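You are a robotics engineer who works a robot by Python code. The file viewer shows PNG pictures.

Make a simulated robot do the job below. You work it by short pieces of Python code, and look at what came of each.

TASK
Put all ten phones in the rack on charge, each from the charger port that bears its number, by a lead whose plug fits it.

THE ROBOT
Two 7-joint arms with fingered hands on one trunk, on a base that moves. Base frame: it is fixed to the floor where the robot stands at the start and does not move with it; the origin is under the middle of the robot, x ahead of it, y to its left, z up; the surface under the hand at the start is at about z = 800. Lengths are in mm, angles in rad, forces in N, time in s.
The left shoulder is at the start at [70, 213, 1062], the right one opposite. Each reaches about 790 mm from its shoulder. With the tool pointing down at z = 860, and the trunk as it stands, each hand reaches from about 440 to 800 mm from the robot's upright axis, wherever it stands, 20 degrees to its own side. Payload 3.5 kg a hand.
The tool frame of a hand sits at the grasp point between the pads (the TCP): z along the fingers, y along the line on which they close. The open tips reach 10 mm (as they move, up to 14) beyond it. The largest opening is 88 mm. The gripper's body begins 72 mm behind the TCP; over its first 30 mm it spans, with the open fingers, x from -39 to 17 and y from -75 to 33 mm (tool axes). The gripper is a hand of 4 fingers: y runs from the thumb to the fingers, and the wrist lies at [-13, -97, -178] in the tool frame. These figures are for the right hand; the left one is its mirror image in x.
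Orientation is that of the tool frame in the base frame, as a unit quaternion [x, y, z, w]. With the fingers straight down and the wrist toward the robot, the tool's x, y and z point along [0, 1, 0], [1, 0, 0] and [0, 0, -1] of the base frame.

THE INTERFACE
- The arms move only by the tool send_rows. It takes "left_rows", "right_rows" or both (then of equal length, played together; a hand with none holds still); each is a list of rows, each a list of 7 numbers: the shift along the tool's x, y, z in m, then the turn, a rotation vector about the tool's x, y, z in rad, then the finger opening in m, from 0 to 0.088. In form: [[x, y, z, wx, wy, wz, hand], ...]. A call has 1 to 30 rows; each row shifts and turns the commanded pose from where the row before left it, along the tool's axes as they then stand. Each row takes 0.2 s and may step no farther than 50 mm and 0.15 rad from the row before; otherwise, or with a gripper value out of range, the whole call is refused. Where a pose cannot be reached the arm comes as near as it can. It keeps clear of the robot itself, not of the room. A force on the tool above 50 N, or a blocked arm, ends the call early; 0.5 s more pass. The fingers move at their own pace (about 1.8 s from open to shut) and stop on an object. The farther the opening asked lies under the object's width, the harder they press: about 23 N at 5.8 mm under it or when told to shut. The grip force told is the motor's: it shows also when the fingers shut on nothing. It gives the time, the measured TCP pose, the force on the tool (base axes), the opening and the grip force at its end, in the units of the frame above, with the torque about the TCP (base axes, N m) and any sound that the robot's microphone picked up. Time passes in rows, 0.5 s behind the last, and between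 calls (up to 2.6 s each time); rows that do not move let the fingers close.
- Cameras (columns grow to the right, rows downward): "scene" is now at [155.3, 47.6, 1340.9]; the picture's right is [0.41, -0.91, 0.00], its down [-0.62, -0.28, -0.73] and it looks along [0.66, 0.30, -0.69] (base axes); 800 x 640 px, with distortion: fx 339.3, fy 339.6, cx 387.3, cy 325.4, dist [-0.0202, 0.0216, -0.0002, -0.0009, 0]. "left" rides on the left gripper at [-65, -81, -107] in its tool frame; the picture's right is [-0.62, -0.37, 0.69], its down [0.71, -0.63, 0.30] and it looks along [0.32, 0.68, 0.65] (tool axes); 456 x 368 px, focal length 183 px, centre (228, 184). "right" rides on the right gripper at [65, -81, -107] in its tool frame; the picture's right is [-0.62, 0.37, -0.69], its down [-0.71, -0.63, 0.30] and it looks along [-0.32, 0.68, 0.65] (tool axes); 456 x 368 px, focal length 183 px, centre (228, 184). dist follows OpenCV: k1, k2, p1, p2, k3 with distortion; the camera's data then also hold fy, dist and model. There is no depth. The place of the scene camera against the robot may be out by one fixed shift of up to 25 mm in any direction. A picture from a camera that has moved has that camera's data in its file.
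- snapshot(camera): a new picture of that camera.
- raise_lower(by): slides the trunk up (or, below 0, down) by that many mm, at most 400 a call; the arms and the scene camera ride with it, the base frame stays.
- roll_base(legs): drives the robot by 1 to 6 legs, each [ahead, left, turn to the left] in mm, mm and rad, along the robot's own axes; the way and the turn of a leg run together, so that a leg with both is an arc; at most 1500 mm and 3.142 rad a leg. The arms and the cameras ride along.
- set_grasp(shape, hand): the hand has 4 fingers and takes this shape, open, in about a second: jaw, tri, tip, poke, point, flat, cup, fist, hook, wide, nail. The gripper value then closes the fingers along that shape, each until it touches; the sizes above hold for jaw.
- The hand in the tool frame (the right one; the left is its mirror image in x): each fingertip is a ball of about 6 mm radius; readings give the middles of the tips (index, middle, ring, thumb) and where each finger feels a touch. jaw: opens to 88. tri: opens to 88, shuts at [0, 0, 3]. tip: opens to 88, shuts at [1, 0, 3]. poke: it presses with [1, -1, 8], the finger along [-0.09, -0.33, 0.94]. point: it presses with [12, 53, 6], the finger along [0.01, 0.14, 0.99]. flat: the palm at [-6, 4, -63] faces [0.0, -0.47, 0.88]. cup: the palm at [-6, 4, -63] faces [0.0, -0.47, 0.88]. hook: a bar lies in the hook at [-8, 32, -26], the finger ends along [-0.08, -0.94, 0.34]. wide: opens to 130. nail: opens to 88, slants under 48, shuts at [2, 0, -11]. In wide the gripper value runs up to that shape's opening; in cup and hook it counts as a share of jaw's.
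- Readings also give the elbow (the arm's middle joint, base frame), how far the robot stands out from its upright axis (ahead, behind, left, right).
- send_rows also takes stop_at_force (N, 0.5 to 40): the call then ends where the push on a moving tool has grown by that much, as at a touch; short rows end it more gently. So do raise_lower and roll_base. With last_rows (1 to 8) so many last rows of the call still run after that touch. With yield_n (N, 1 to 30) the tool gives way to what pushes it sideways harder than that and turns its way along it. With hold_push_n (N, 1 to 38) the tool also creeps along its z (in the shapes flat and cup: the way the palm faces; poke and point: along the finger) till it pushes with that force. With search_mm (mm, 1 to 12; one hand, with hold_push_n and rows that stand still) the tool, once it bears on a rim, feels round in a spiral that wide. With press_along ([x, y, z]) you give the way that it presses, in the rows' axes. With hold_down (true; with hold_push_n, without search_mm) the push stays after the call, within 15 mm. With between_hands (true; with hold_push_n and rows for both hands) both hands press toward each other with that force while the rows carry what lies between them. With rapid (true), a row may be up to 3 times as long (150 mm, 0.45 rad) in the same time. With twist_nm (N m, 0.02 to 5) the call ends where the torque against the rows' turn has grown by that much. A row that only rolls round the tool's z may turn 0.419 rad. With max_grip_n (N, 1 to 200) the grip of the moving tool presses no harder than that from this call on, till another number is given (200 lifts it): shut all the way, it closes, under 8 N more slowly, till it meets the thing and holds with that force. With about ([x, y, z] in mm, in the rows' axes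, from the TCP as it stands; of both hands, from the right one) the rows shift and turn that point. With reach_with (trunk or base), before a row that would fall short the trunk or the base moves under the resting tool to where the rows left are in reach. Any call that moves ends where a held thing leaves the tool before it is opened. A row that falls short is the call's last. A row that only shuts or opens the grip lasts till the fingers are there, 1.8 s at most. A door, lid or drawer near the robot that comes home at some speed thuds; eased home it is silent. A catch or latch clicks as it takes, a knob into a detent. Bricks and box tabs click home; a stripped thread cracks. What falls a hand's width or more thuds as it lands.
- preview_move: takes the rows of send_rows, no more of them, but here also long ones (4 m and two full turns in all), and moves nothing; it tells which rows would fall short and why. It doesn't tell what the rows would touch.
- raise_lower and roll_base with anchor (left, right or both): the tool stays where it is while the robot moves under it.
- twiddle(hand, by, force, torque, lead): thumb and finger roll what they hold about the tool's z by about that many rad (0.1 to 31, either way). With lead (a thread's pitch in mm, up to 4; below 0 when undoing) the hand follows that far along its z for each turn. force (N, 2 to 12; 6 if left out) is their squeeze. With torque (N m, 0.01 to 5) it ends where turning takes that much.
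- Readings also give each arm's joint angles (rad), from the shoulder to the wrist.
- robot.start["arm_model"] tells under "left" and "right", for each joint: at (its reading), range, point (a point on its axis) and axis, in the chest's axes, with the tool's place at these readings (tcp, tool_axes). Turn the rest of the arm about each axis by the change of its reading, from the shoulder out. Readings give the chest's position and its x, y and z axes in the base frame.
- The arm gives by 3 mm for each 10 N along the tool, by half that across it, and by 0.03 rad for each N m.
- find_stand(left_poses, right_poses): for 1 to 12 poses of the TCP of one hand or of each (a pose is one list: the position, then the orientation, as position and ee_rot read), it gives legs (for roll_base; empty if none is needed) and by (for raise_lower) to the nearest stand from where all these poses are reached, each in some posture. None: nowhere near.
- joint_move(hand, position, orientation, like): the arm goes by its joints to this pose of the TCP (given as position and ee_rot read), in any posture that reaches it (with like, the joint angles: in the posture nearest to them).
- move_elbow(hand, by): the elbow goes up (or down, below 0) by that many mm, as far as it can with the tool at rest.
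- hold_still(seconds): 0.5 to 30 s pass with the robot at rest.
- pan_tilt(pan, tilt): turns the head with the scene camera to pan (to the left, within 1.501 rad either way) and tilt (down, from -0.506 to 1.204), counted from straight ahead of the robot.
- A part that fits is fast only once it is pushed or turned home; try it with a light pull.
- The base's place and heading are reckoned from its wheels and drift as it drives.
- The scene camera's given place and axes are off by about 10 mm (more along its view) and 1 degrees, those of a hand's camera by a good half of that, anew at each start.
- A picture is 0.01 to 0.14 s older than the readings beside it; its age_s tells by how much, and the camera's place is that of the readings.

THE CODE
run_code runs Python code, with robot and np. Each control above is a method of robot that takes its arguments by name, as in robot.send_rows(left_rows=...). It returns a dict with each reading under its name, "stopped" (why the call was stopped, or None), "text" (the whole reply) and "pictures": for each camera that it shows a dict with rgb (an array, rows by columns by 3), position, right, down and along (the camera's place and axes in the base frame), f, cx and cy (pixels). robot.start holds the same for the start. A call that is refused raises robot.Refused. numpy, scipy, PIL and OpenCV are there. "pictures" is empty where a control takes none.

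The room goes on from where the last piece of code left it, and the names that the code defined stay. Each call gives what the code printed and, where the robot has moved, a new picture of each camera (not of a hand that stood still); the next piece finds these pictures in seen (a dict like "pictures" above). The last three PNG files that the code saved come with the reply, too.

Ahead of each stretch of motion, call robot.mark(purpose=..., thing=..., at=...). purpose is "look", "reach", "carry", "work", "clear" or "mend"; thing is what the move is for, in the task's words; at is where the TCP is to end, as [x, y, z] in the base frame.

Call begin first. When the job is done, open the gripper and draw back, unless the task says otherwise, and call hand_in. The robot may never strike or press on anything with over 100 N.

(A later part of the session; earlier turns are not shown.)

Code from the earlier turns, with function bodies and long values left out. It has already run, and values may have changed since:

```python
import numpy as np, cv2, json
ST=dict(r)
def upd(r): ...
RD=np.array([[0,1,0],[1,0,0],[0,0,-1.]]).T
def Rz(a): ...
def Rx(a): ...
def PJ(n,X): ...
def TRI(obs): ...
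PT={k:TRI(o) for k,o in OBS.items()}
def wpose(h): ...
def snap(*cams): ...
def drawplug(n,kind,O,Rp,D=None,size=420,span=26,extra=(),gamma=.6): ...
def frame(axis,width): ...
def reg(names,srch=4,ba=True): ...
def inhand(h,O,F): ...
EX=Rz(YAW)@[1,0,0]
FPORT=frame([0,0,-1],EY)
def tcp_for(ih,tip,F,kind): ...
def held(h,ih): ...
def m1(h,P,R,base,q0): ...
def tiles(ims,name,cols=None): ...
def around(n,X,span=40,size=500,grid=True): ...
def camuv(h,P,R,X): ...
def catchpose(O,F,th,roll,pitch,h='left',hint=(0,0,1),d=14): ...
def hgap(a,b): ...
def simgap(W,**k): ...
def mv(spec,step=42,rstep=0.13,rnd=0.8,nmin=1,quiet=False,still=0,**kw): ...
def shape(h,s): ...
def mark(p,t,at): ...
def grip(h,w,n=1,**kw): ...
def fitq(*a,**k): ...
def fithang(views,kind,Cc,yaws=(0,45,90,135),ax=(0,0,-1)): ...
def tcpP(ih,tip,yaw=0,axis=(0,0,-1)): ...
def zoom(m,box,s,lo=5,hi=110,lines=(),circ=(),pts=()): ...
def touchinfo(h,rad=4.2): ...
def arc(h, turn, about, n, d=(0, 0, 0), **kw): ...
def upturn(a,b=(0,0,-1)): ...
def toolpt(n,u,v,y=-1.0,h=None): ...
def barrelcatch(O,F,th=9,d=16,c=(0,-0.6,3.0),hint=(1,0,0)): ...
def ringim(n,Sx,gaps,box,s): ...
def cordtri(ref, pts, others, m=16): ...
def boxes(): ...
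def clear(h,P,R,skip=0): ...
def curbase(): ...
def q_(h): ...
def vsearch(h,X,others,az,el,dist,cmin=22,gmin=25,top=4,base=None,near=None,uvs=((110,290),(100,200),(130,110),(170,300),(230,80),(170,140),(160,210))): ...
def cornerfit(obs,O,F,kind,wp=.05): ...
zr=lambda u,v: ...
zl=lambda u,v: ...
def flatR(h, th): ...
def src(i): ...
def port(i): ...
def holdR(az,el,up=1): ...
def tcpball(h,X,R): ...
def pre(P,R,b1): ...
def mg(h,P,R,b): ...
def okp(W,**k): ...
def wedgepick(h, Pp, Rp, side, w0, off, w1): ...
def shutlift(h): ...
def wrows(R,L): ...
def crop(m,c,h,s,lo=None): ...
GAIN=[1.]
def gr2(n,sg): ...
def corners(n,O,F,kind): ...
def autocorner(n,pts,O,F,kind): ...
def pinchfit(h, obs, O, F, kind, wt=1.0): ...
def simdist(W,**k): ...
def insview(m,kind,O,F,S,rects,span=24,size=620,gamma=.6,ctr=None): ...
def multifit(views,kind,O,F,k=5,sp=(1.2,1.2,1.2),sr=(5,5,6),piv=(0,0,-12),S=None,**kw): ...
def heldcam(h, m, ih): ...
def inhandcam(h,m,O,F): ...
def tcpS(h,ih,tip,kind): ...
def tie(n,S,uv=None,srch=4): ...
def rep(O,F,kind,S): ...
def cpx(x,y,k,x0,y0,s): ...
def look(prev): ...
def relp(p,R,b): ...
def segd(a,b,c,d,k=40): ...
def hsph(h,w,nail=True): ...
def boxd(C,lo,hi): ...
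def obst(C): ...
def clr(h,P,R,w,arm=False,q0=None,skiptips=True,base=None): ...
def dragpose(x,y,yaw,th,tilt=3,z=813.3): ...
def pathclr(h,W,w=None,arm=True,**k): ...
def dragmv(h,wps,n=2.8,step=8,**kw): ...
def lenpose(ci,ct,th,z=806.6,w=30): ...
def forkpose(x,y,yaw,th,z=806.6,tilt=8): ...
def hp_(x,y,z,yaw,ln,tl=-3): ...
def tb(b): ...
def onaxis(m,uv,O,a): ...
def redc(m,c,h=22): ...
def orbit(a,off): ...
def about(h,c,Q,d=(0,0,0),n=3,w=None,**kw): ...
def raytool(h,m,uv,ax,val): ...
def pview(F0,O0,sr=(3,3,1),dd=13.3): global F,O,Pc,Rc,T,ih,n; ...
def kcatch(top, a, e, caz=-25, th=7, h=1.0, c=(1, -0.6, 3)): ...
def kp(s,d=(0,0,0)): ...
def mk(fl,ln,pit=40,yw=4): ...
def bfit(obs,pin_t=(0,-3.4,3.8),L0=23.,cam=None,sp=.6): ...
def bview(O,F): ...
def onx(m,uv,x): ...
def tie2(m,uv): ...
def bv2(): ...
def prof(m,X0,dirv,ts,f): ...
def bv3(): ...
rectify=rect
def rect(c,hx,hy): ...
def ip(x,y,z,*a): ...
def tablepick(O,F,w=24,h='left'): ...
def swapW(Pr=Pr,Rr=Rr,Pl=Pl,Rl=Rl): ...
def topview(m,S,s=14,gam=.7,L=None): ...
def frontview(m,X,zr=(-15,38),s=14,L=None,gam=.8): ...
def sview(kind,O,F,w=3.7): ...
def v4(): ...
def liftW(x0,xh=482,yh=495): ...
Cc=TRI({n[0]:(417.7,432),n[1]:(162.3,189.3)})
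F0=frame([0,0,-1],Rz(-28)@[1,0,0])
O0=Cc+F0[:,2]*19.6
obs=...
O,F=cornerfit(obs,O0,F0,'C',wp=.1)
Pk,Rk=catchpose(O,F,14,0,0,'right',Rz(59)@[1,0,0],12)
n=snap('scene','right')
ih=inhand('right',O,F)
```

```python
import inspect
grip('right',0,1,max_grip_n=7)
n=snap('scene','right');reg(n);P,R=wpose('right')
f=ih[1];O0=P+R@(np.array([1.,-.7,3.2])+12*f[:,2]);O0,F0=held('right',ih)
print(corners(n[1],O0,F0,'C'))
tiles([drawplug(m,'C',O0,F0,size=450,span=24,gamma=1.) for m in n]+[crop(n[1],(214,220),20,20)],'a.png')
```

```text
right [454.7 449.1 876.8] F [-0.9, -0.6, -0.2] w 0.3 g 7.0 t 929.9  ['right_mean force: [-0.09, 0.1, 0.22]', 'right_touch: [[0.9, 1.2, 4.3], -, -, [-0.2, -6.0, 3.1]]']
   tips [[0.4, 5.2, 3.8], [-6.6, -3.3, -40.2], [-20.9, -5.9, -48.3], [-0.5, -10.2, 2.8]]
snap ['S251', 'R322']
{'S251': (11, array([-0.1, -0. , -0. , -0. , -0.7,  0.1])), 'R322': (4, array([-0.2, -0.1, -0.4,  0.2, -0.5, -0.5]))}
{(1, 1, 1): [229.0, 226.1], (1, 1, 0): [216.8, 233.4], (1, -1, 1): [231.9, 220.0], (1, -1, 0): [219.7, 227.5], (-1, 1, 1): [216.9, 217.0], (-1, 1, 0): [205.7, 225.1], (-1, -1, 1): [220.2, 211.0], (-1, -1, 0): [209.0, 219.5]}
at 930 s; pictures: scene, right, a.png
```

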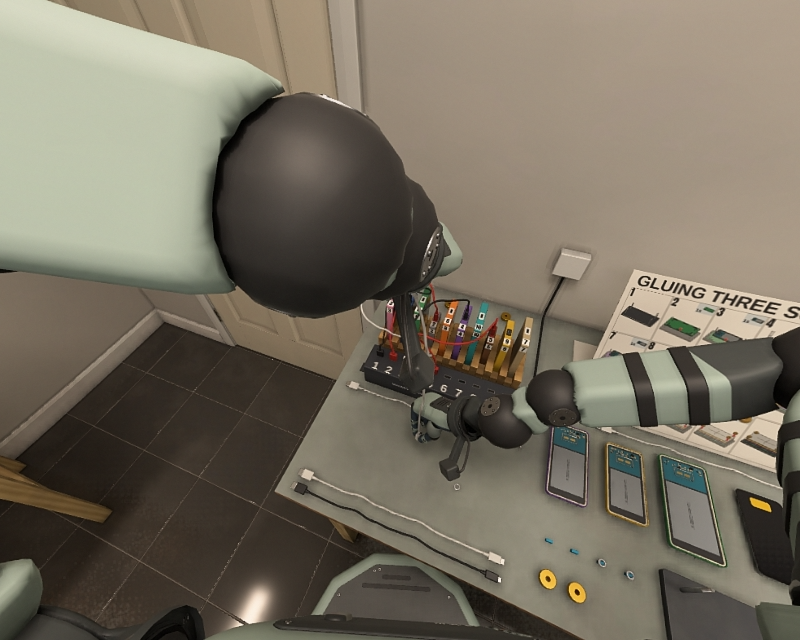

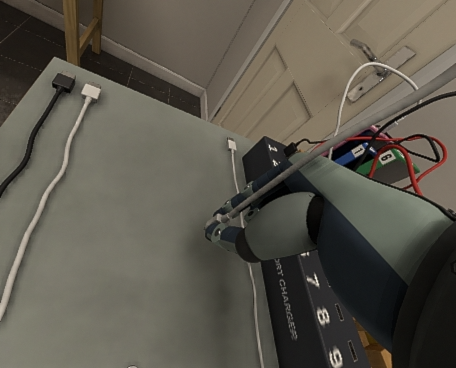

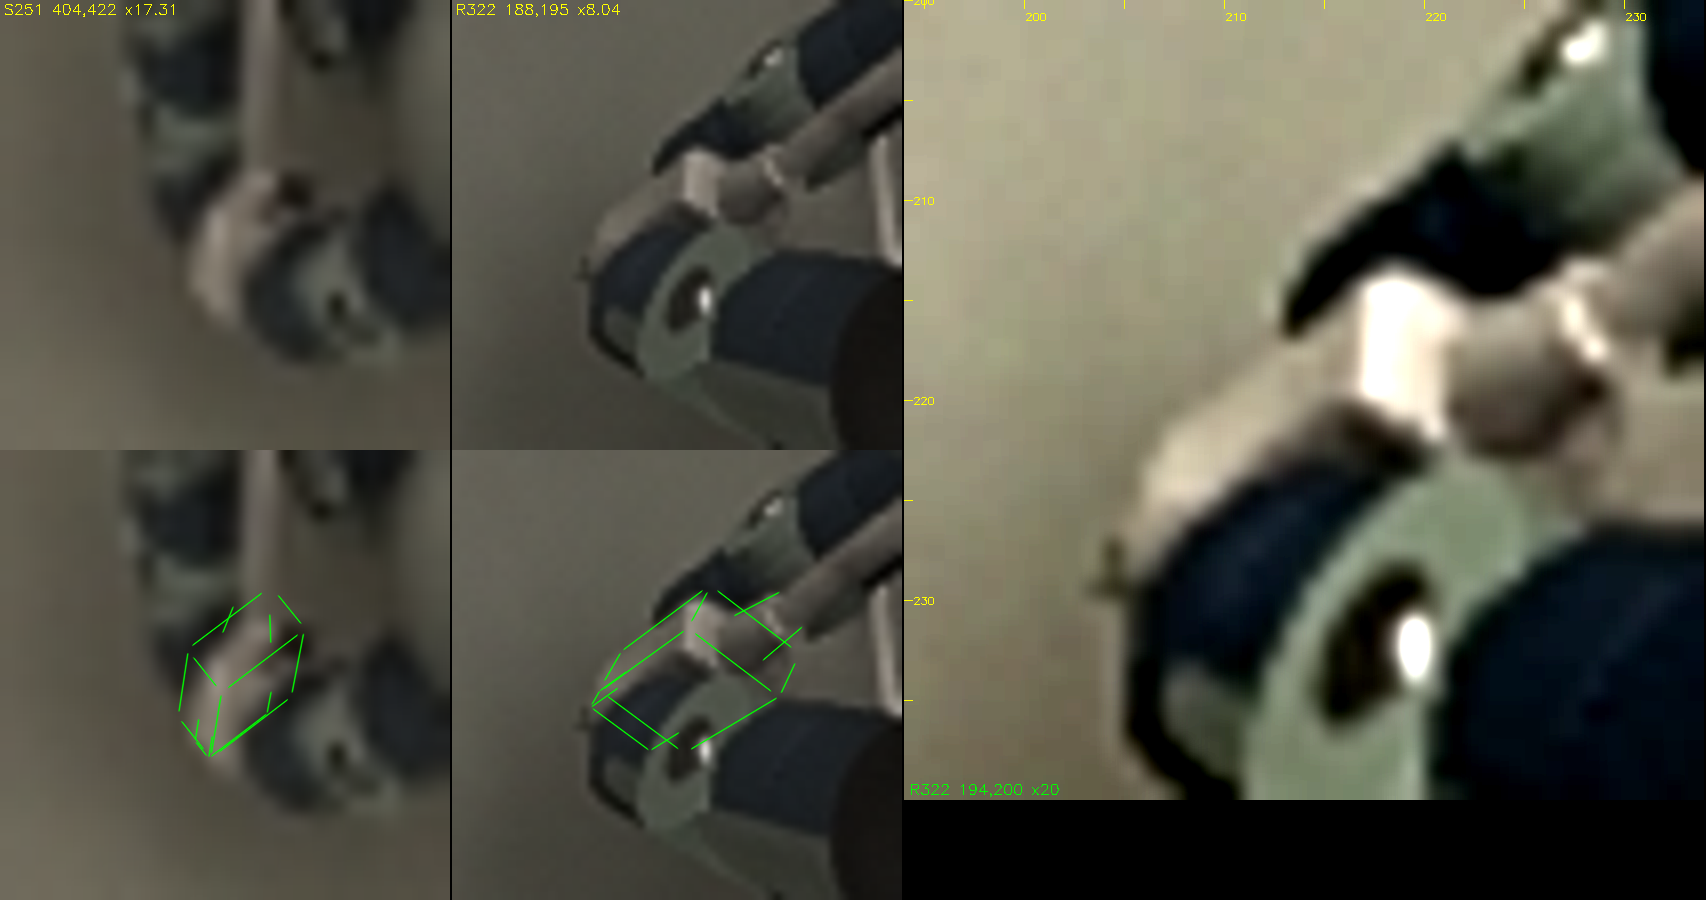

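```python
ihB0=(ih[0]+[0,-2.2,0],ih[1]);b=curbase()
W=swapW();simgap(W,step=34);simdist(W,step=34)
print(ST['left_width'],ST['left_fingertips'])
if okp(W,step=34):
    mark('carry','white lead for phone 10',W['left'][-1][0]);r=mv(W,step=34)
    n=snap('scene','left','right');reg(n);print(ST['right_fingertips'])
    tiles([around(n[0],np.array([510,470,1060.]),150,640,False)],'a.png')
```

```text
gaps [160, 154, 151, 142, 126, 106, 104, 112, 111, 99, 102, 109, 116]
dist [317, 286, 263, 245, 224, 201, 191, 193, 187, 177, 184, 210, 230]
11.3 [[-1.9, 8.8, -11.0], [6.5, -1.8, -47.7], [20.2, -4.9, -53.9], [-1.5, -14.4, -11.2]]
right [ 543.2  466.9 1171.6] F [0.1, 1.0, -0.2] w 0.0 g 6.5 t 933.7  ['right_touch: [[1.8, 1.5, 4.3], -, -, [1.0, -5.0, 2.5]]']
   err [-2.3  2.4 -0.5] [-0.3  0.1  0. ] q [2.3, 0.6, 1.2, 1.8, 0.7, -0.5, -1.5]
left [507.4 483.  945.2] F [0.8, 0.2, 0.2] w 11.5 g 5.2 t 933.7  ['left_touch: [[-1.8, 7.2, -9.8], -, -, [-2.2, -8.5, -10.8]]']
   err [-0.8  1.3  0.3] [0.  0.1 0.3] q [1.6, 0.5, 1.2, 1.6, 0.4, -0.6, -1.1]
snap ['S252', 'L310', 'R323']
{'S252': (14, array([-0.1,  0. ,  0.1, -0. , -0.8,  0.1])), 'L310': (6, array([-0.1, -0.3,  0.4,  0.7, -0.8, -1.5])), 'R323': (4, array([ 0.1, -0.3,  0.3,  0.5,  0.5,  0.2]))}
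[[0.4, 5.2, 3.8], [-6.5, -1.1, -49.3], [-21.2, -3.8, -55.2], [1.1, -9.0, 1.7]]
at 934 s; pictures: scene, right, left, a.png
```

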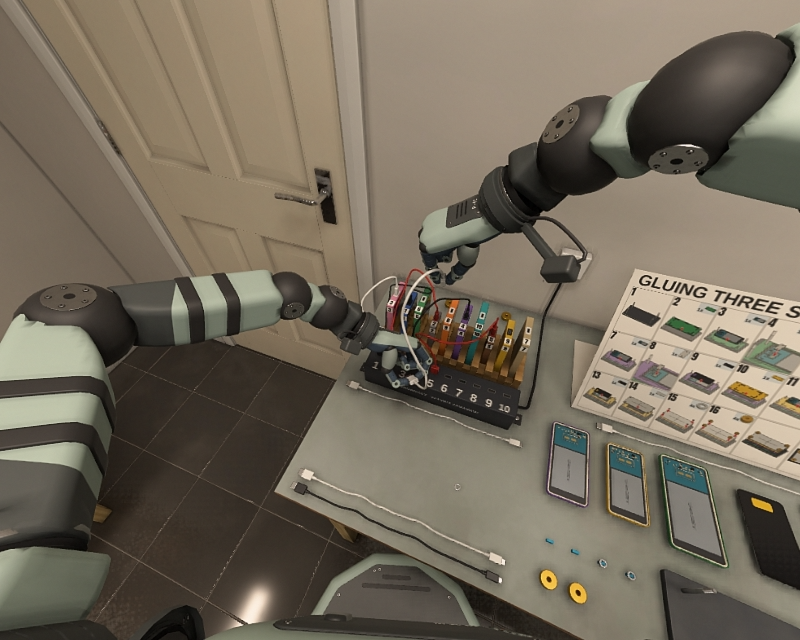

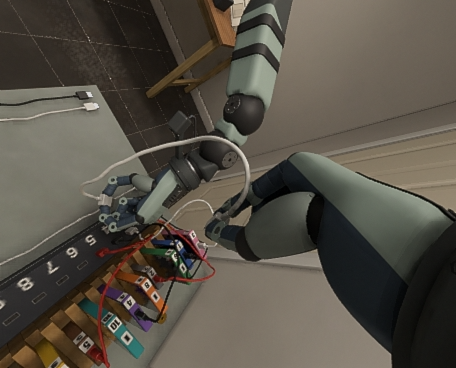

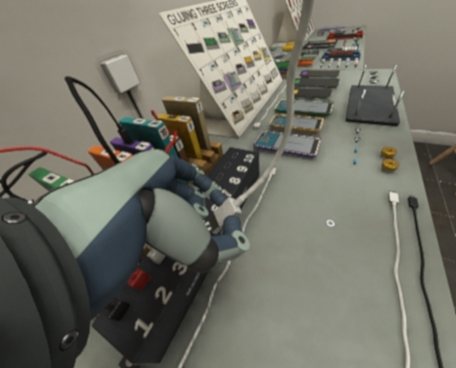

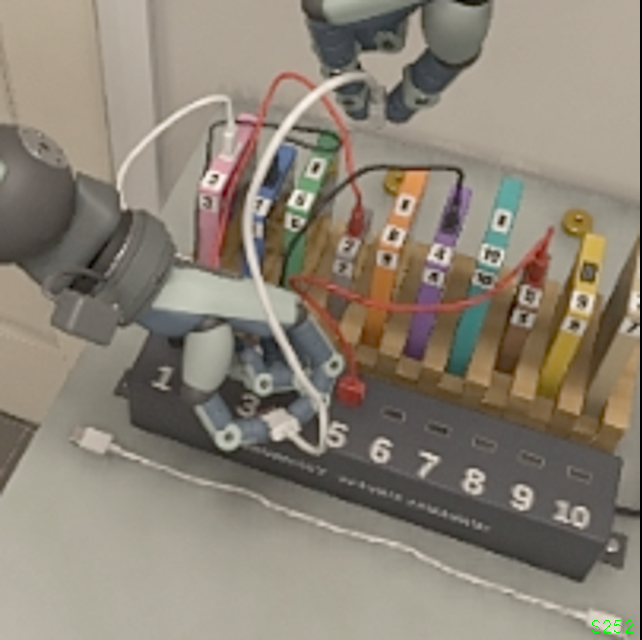

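```python
F=frame([0,0,-1],Rz(112)@[1,0,0]);O=np.array([495,475,880.])
Pk,Rk=catchpose(O,F,14,0,0,'left',Rz(22)@[1,0,0],12.5);Pq=Pk+Rk@[52,-4,-30]
W={'left':[(np.array([500,520,945.]),Rz(-15)@Rx(-25)@RD,60),(Pq,Rk,26)]}
print(Pq,okp(W,step=20,rstep=.11),camuv('left',Pq,Rk,O),m1('left',Pk,Rk,b,q_('left')));pathclr('left',W,step=20)
mark('reach','charger plug for port 10',Pk);shape('left','tip')
r=mv(W,step=20,rstep=.11);upd(robot.hold_still(seconds=4))
n=snap('scene','left','right');reg(n)
tiles([around(m,O+[0,0,15],50,600) for m in n],'a.png')
```

```text
[469.33 527.87 911.89] True (array([300., 188., 162.]), array([ 408.,  463., 1031.])) 0.46
['68', '75', '83', '77', '74', '71', '70', '72', '75', '74', '75']
left [469.9 527.6 911.9] F [0.3, -0.5, -0.3] w 28.9 g 0.9 t 937.7  []
   err [ 1.4 -0.6  0. ] [ 0.1 -0.  -0. ] q [1.7, 0.4, 1.2, 2.2, 1.1, 0.8, 0.3]
snap ['S253', 'L311', 'R324']
{'S253': (17, array([-0.1, -0. , -0.1, -0.1, -0.7,  0.1])), 'L311': (8, array([ 0.6, -0.2, -0.1,  0.3,  0.5,  0.3])), 'R324': (8, array([-0.1, -0.2,  0.2,  0.3,  0.1,  0.2]))}
at 942 s; pictures: scene, left, a.png
```

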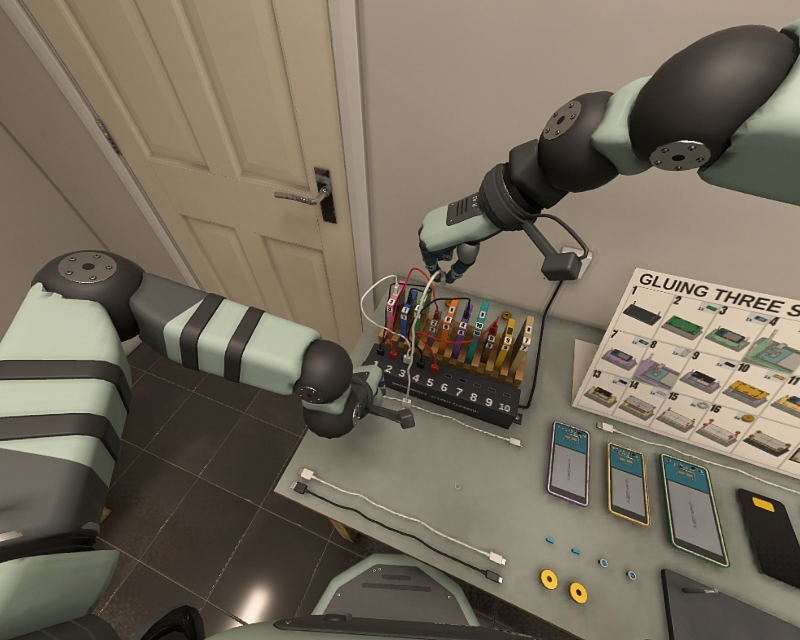

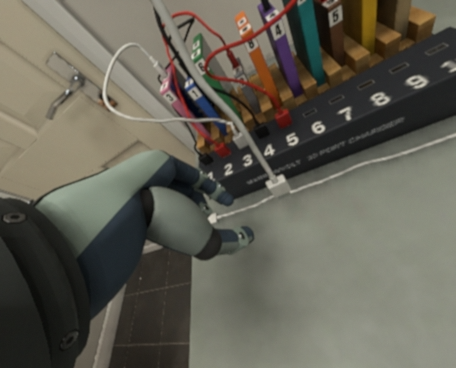

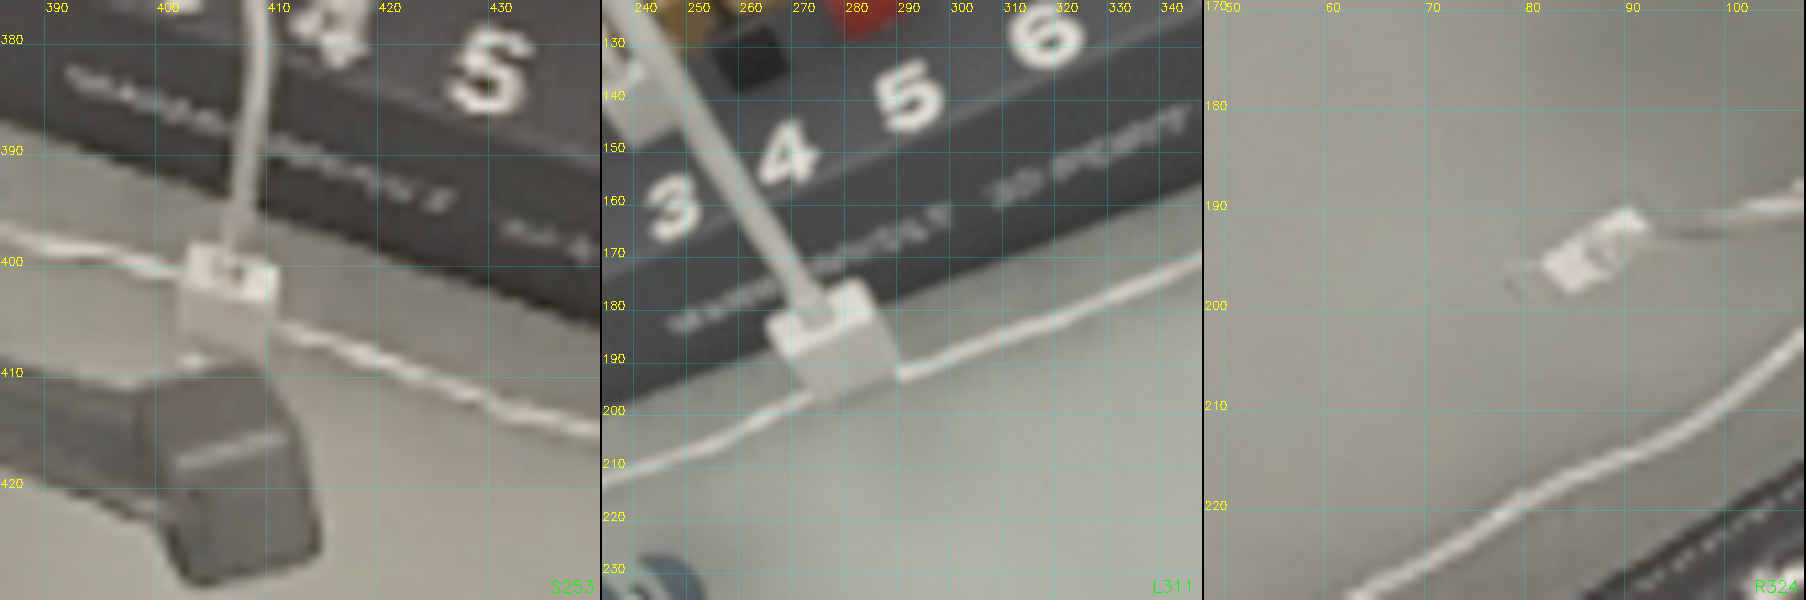

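```python
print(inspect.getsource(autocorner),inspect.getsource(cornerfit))
Cc=TRI({n[0]:(406.8,400.5),n[1]:(275.5,181.5),n[2]:(87.2,193.9)});print(Cc,[PJ(m,Cc).round(1) for m in n])
F0=frame([0,0,-1],Rz(100)@[1,0,0]);O0=Cc+F0[:,2]*19.8
obs=autocorner(n[1],[((265.5,181.5),1),((281.5,174.5),1),((285.5,181),1),((269.5,189),1),((276,198.5),0),((291,190.5),0)],O0,F0,'A')+autocorner(n[0],[((403,397.7),1),((411,399.8),1),((411,403.3),1),((402.3,401.3),1)],O0,F0,'A')+autocorner(n[2],[((81.5,195.3),1),((90,189.8),1),((93,192),1),((84.3,198.3),1)],O0,F0,'A')
O,F=cornerfit(obs,O0,F0,'A',wp=.1);print(O,F.T,'normal yaw',np.degrees(np.arctan2(F[1,1],F[0,1])))
n2=snap('scene','left');reg(n2)
tiles([drawplug(m,'A',O,F,size=360,span=24,gamma=1.2) for m in n+n2],'a.png')
```

```text
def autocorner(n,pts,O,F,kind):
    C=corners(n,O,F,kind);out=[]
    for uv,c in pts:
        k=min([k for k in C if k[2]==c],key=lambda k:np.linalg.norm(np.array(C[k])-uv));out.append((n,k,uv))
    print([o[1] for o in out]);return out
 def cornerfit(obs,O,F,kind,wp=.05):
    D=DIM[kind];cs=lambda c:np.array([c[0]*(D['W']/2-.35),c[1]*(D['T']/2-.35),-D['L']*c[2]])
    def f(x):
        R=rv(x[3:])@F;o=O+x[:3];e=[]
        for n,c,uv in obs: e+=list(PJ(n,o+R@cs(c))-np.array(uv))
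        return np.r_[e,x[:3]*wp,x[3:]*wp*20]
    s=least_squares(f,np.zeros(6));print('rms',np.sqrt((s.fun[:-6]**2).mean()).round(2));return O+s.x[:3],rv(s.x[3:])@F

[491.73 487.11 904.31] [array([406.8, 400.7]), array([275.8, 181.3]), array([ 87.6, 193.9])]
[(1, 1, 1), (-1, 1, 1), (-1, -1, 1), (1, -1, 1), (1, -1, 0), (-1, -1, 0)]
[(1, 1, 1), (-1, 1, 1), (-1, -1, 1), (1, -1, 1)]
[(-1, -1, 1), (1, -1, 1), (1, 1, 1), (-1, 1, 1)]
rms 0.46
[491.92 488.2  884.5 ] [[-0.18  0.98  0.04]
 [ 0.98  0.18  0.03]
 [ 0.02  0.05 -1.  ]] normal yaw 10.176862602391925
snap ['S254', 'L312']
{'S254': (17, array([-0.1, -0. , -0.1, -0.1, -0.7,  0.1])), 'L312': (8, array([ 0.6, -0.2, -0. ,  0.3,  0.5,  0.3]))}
at 942 s; pictures: a.png
```

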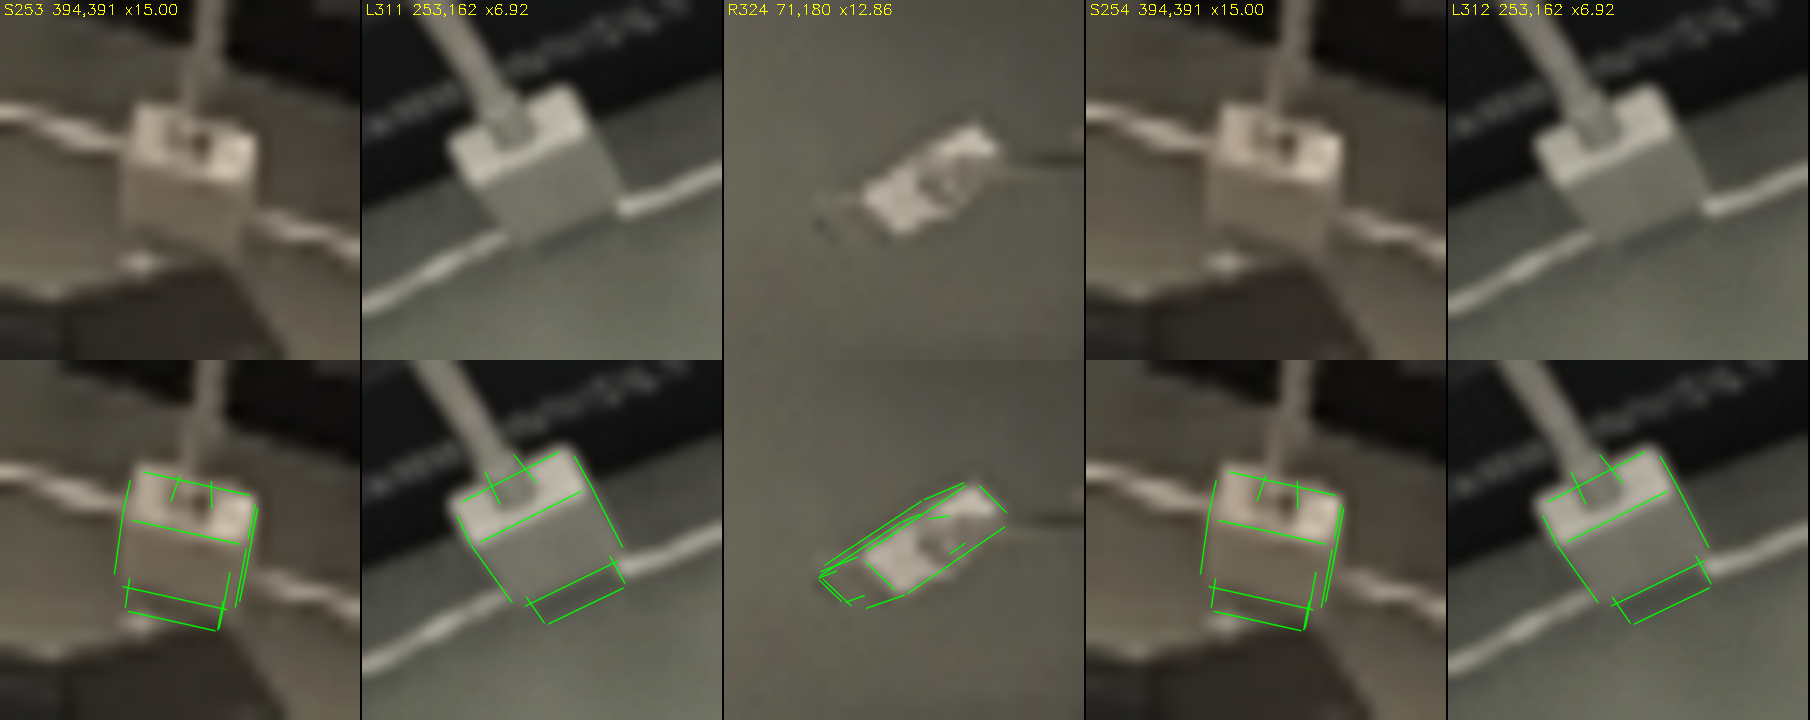

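```python
Pk,Rk=catchpose(O,F,13,0,0,'left',Rz(10)@[1,0,0],12.5)
mv({'left':[(Pk+Rk@[18,0,-5],Rk,24),(Pk,Rk,21,8)]},step=14,still=2)
n=snap('scene','left','right');reg(n)
ih=inhand('left',O,F);print('pinch pt',ih[0]-12.5*ih[1][:,2],ST['left_fingertips'])
tiles([drawplug(m,'A',O,F,size=400,span=24,gamma=1.) for m in n],'a.png')
```

```text
left [491.3 488.5 899.4] F [-0.4, -0.4, -0.6] w 21.0 g 0.1 t 943.8  ['left_mean force: [0.13, 0.03, -0.16]']
   err [-0.7  0.5 -1.4] [-0.2  0.2  0.4] q [1.6, 0.3, 1.2, 2.1, 1.0, 0.8, -0.0]
snap ['S255', 'L313', 'R325']
{'S255': (14, array([-0.1, -0. , -0. , -0. , -0.7,  0.2])), 'L313': (7, array([ 0.3, -0.4,  0.1,  0.2,  0.3, -0.4])), 'R325': (8, array([-0.1, -0.1,  0.2,  0.2,  0. ,  0.2]))}
in hand left [ 2.56  0.33 14.91] axis [0.23 0.   0.97] width [ 0.97  0.01 -0.23]
pinch pt [-0.28  0.31  2.74] [[0.3, 17.4, 2.9], [7.4, -3.9, -38.8], [21.3, -5.9, -45.9], [-0.4, -17.3, 3.5]]
at 944 s; pictures: scene, left, a.png
```

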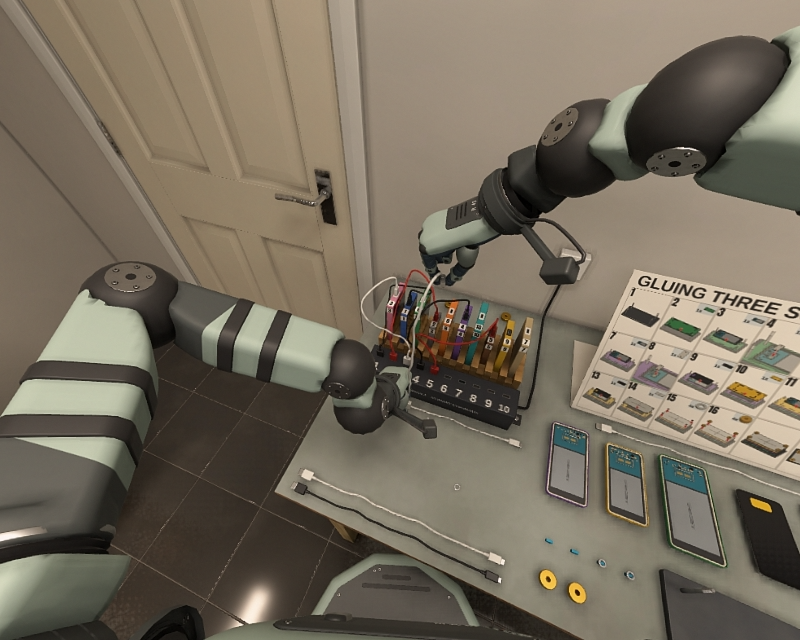

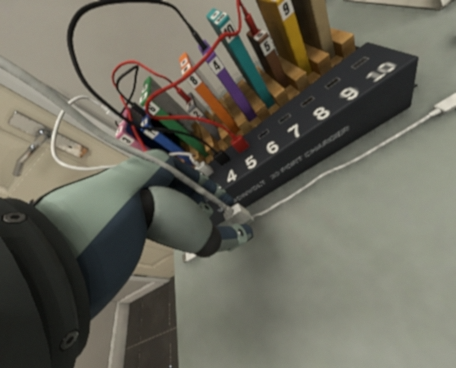

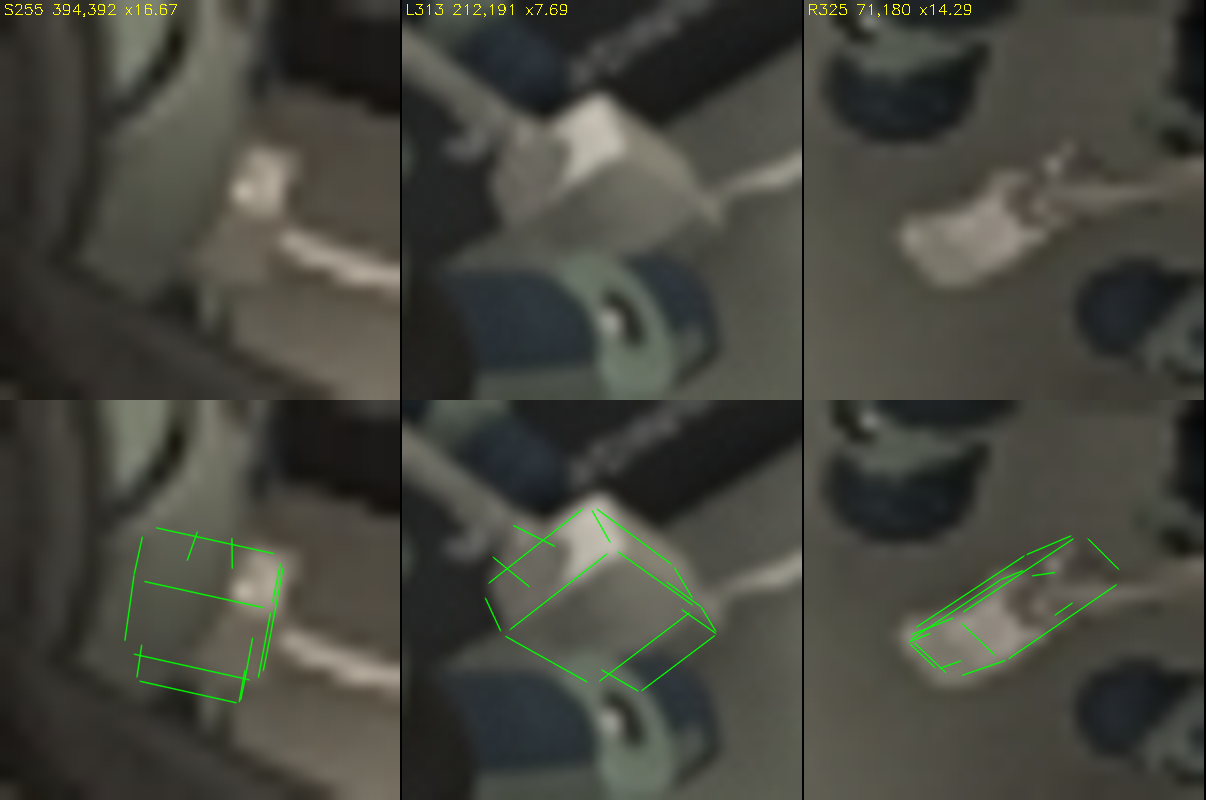

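```python
grip('left',0,1,max_grip_n=8)
n=snap('scene','left','right');reg(n);P,R=wpose('left')
f=ih[1];O0=P+R@(np.array([.4,-1.5,3.1])+12.5*f[:,2]);GAIN[0]=3
O,F=multifit(n,'A',O0,R@f,k=4,sp=(1.2,.8,1.2),sr=(3,4,4));ihA=inhand('left',O,F);print('pinch pt',ihA[0]-12.5*ihA[1][:,2])
tiles([drawplug(m,'A',O,F,size=400,span=24,gamma=1.) for m in n],'a.png')
ihA_t=(np.array([3.6,-2.2,15.2]),frame([.25,-.03,.96],[-.96,0,.25]))
Pt,Rt=tcp_for(ihA_t,port(10)+[0,0,6],FPORT,'A');print(port(10),Pt,Rt.T,m1('left',Pt,Rt,b,q_('left')),clr('left',Pt-[0,0,15],Rt,8,True))
for Pv,Rv in(([626,245,1060],Rz(68)@Rx(3)@RD),([622,250,1060],Rz(62)@RD),([615,265,1070],Rz(62)@Rx(3)@RD),([610,265,1070],Rz(70)@Rx(0)@RD)):
    Pv=np.array(Pv,float);print(camuv('right',Pv,Rv,port(10)),hgap(('right',Pv,Rv),('left',Pt,Rt)),m1('right',Pv,Rv,b,q_('right')),clr('right',Pv,Rv,6)[0])
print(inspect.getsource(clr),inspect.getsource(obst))
```

```text
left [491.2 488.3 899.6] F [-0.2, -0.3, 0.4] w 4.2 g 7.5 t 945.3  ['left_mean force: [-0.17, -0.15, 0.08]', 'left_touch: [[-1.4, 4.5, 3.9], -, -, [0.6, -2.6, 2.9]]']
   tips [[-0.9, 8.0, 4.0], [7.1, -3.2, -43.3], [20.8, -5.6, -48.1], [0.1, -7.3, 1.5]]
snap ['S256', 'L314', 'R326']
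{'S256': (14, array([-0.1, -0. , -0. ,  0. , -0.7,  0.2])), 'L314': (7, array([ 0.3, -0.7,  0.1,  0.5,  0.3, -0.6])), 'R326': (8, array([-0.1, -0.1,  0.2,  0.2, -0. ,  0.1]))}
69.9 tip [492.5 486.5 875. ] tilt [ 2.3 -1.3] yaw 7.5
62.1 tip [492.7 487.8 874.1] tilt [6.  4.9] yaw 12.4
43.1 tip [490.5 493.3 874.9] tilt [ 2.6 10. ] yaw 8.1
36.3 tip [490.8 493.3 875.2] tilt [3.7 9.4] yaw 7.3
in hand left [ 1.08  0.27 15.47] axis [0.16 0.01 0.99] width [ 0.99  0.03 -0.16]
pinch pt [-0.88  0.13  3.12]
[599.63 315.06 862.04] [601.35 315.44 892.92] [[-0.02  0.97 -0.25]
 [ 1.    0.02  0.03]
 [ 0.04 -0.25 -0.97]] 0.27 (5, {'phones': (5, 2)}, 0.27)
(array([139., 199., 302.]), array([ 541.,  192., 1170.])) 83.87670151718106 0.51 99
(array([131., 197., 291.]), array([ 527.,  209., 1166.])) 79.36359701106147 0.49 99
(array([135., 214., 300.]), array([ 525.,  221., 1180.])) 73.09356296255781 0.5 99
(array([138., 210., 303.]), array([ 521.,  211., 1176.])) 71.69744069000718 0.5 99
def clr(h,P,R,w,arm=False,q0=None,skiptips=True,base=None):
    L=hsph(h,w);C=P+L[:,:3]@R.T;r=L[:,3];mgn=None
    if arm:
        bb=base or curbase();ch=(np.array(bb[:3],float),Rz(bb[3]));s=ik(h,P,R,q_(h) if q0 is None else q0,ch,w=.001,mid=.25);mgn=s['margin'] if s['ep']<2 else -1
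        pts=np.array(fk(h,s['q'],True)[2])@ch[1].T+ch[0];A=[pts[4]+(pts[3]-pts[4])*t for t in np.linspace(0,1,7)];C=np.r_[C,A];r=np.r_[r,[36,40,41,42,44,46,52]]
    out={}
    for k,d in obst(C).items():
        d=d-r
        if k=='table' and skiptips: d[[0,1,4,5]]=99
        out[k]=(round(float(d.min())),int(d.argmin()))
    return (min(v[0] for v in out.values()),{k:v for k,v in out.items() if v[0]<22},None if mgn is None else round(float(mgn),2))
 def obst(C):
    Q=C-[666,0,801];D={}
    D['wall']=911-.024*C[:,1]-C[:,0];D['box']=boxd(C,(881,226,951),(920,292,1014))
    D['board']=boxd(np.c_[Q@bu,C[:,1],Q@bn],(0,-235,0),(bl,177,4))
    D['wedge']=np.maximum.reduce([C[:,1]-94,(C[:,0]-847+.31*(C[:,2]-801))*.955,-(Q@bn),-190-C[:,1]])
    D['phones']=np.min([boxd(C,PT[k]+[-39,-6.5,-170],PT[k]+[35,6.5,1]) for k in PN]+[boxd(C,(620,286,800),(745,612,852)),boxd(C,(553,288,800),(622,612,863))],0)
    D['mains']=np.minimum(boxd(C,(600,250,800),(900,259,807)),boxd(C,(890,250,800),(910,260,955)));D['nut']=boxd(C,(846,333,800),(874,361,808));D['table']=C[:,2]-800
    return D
at 945 s; pictures: scene, left, a.png
```

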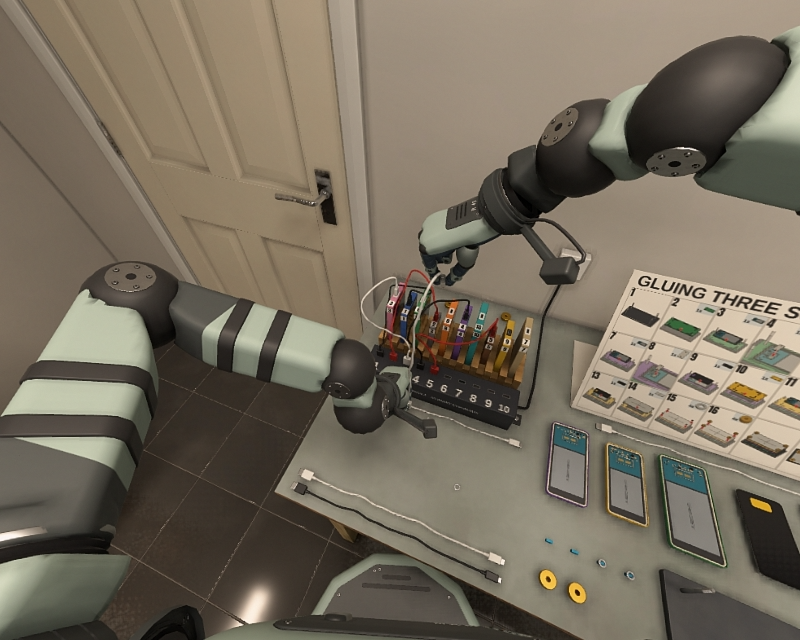

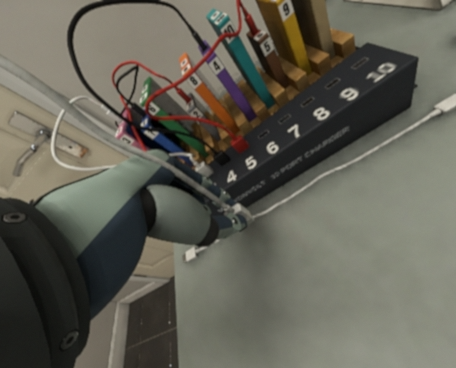

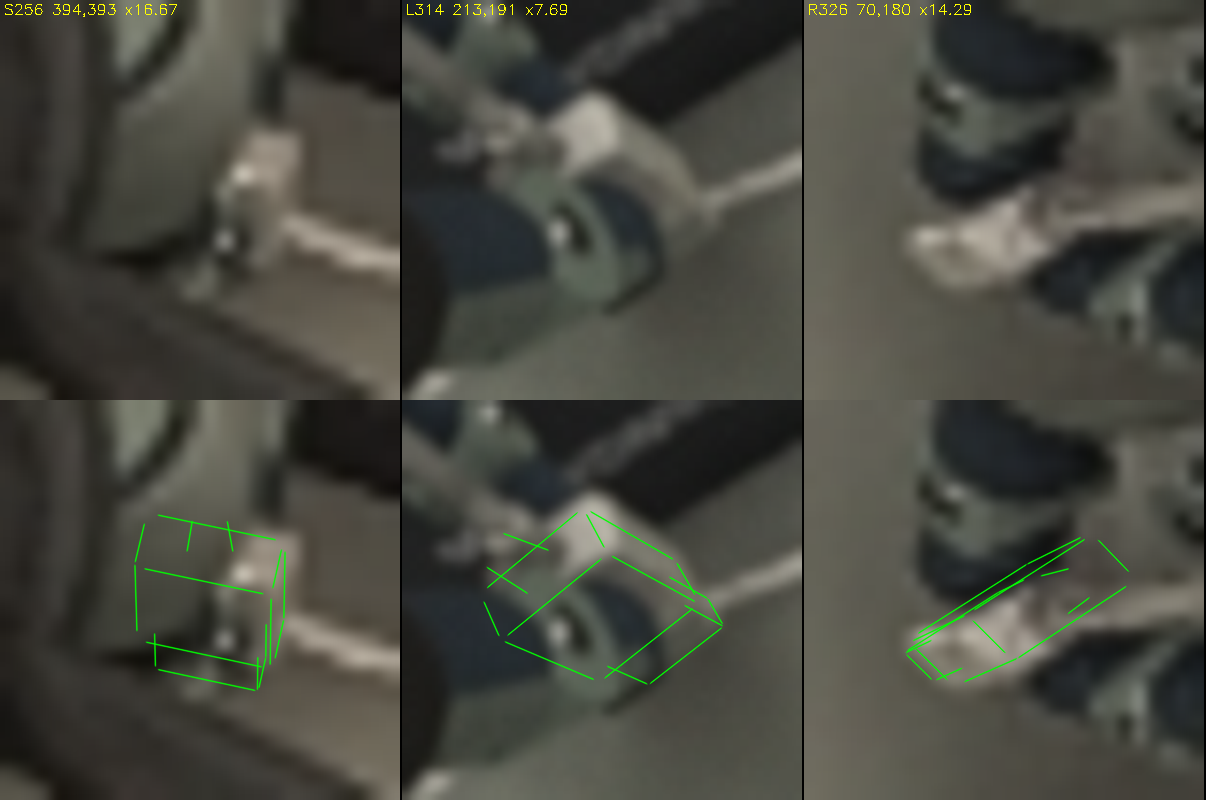

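```python
ihA_t=(np.array([1.6,.3,15.3]),frame([.19,0,.98],[-.98,0,.19]))
Pt,Rt=tcp_for(ihA_t,port(10)+[0,0,6],FPORT,'A')
L=hsph('left',8);C=Pt-[0,0,15]+L[:,:3]@Rt.T
d=boxd(C,PT['beige']+[-39,-6.5,-170],PT['beige']+[35,6.5,1])-L[:,3];d2=boxd(C,PT['yellow']+[-39,-6.5,-170],PT['yellow']+[35,6.5,1])-L[:,3];print(d.min(),d2.min(),C[2],L[2])
P,R=wpose('left');Pv=np.array([622,252,1060.]);Rv=Rz(66)@Rx(3)@RD
W={'left':[(P+[18,-60,12],R,0),(Pt+[-45,20,14],Rt,0),(Pt+[-6,2,8],Rt,0,16),(Pt,Rt,0,8)],'right':[(np.array([575,375,1150.]),Rz(88)@Rx(-6)@RD,0),(Pv,Rv,0)]}
simgap(W,step=30);simdist(W,step=30);pathclr('left',W,step=30)
if okp(W,step=30) and min(d.min(),d2.min())>8:
    mark('carry','charger plug to port 10',Pt);r=mv(W,step=30,still=2)
    n=snap('scene','left','right');reg(n);print(ST['left_fingertips'],ST['right_fingertips'])
    O,F=held('left',ihA_t);S=port(10)
    O,F=multifit([n[1],n[2]],'A',O,F,k=5,S=S,sp=(1.2,1.2,1.),sr=(4,4,5))
    tiles([insview(m,'A',O,F,S,[(S,2.9,6.7)],26,600,ctr=S+[0,0,14]) for m in n],'a.png')
```

```text
5.775041101166607 8.477577275049043 [637.23 319.65 910.73] [ -4.  38. -33.   9.]
gaps [128, 123, 118, 111, 100, 86, 75, 68, 66, 69, 74]
dist [274, 263, 254, 247, 237, 224, 210, 198, 188, 183, 182]
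['58', '59', '57', '54', '49', '47', '45', '33', '20pho', '11pho', '9pho']
at 945 s; pictures: scene
```

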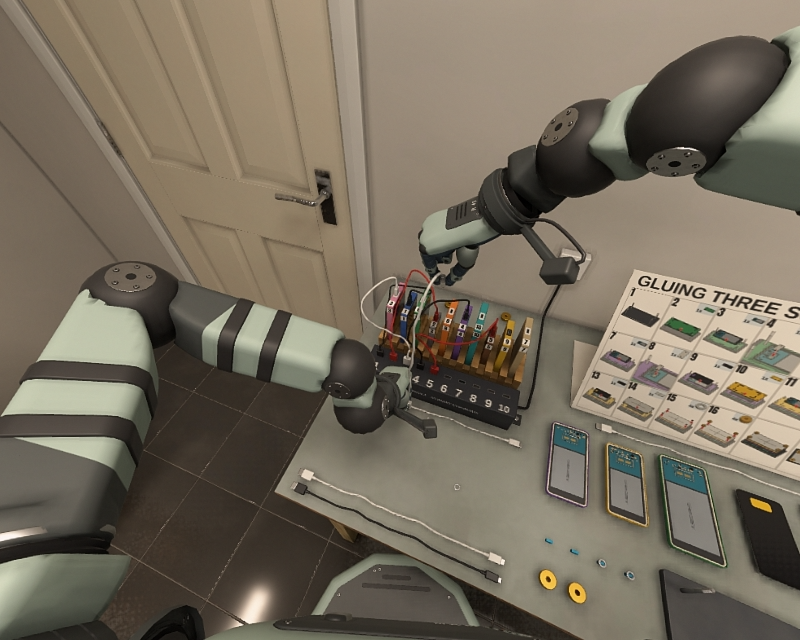

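```python
X=PT['beige']
ims=[rectify(m,X+[0,6,0],EX,[0,0,1],(-110,50),(-130,15),s=4,gam=.8,lines=[((-39,-130),(-39,0)),((35,-130),(35,0)),((-39,0),(35,0))]) for m in('L314','L311','S256')]
tiles(ims,'a.png')
```

```text
at 945 s; pictures: a.png
```

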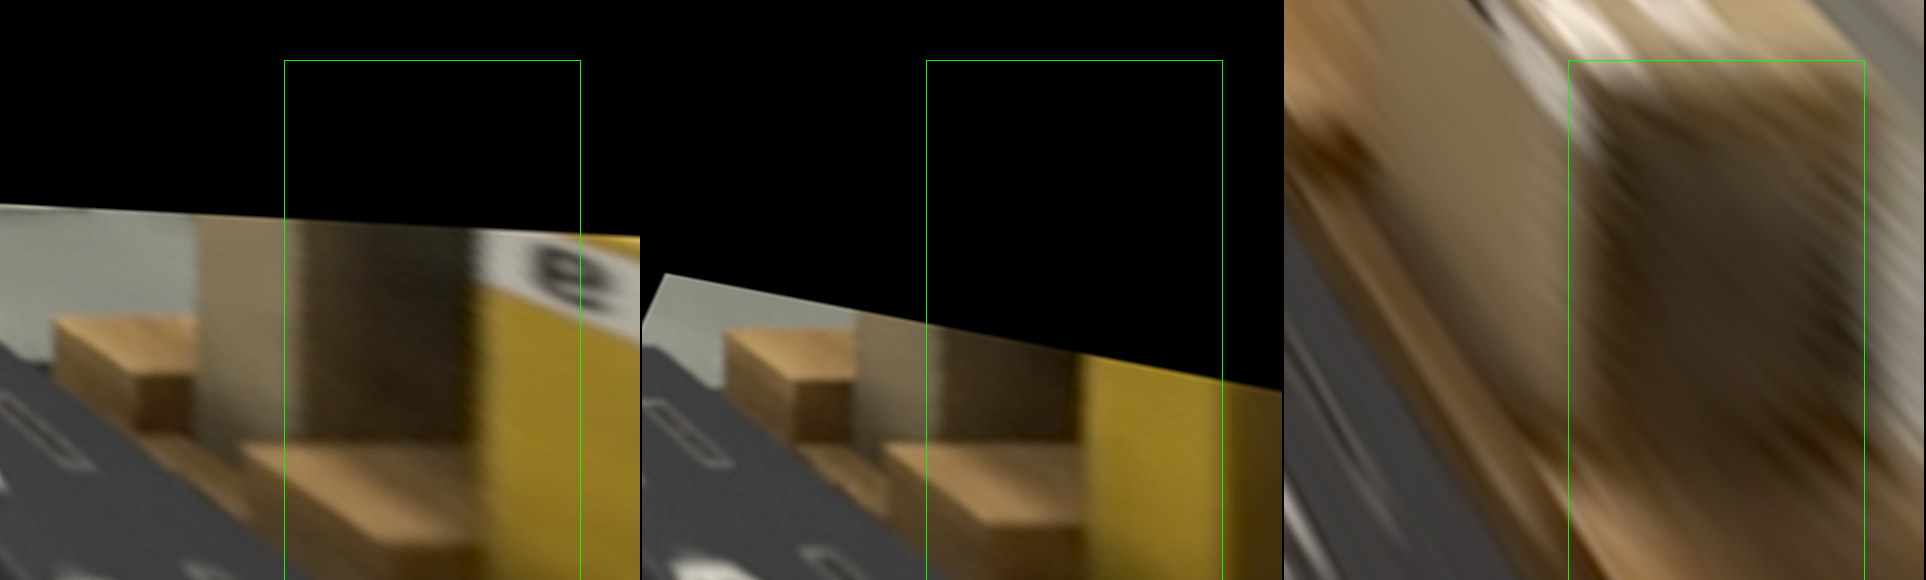

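```python
mark('carry','charger plug to port 10',Pt);r=mv(W,step=30,still=2)
n=snap('scene','left','right');reg(n);print(ST['left_fingertips'],ST['right_fingertips'])
O,F=held('left',ihA_t);S=port(10)
O,F=multifit([n[1],n[2]],'A',O,F,k=5,S=S,sp=(1.2,1.2,1.),sr=(4,4,5))
tiles([insview(m,'A',O,F,S,[(S,2.9,6.7)],26,600,ctr=S+[0,0,14]) for m in n],'a.png')
```

```text
left [598.9 316.4 891.9] F [0.0, -1.4, -0.7] w 4.2 g 7.4 t 949.0  ['left_mean force: [0.04, -0.15, 0.0]', 'left_touch: [[-0.2, 4.6, 2.6], -, -, [-1.0, -2.5, 2.8]]']
   err [-0.6  0.  -1.1] [ 0.2 -0.2  0.1] q [1.6, -0.3, 1.2, 1.3, 0.8, 0.5, -0.3]
right [ 623.1  252.  1060.5] F [-0.4, -0.2, 0.3] w 0.0 g 6.8 t 949.0  ['right_mean force: [0.42, 0.08, -0.02]', 'right_touch: [[0.7, 2.0, 3.7], -, -, [1.1, -4.7, 2.7]]']
   err [1.5 0.  0.7] [-0.1 -0.2 -0.1] q [2.3, 1.2, 0.9, 1.9, 0.9, -0.3, -1.5]
snap ['S257', 'L315', 'R327']
{'S257': (15, array([-0.1,  0. ,  0. , -0. , -0.8,  0.2])), 'L315': (6, array([ 0. , -0.3, -0. ,  0.1, -0.1, -0.1])), 'R327': (4, array([-0.2,  0.1, -0.1,  0.2, -0.6, -0.5]))}
[[-0.7, 8.6, 3.0], [6.3, -1.8, -48.8], [20.7, -3.5, -55.2], [0.1, -7.3, 1.5]] [[0.4, 5.2, 3.8], [-6.5, -1.1, -49.3], [-21.2, -3.8, -55.2], [0.1, -9.3, 2.3]]
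101.0 tip [-0.4 -0.7  5.3] tilt [-2.2  4.3] yaw -3.1
99.3 tip [-0.2 -0.1  4.8] tilt [-1.1  2.2] yaw -4.0
91.0 tip [-0.1 -0.7  4.8] tilt [ 1.1 -1.3] yaw 0.6
89.6 tip [-0.1 -0.7  4.8] tilt [ 1.6 -1. ] yaw -0.2
at 949 s; pictures: scene, right, left, a.png
```

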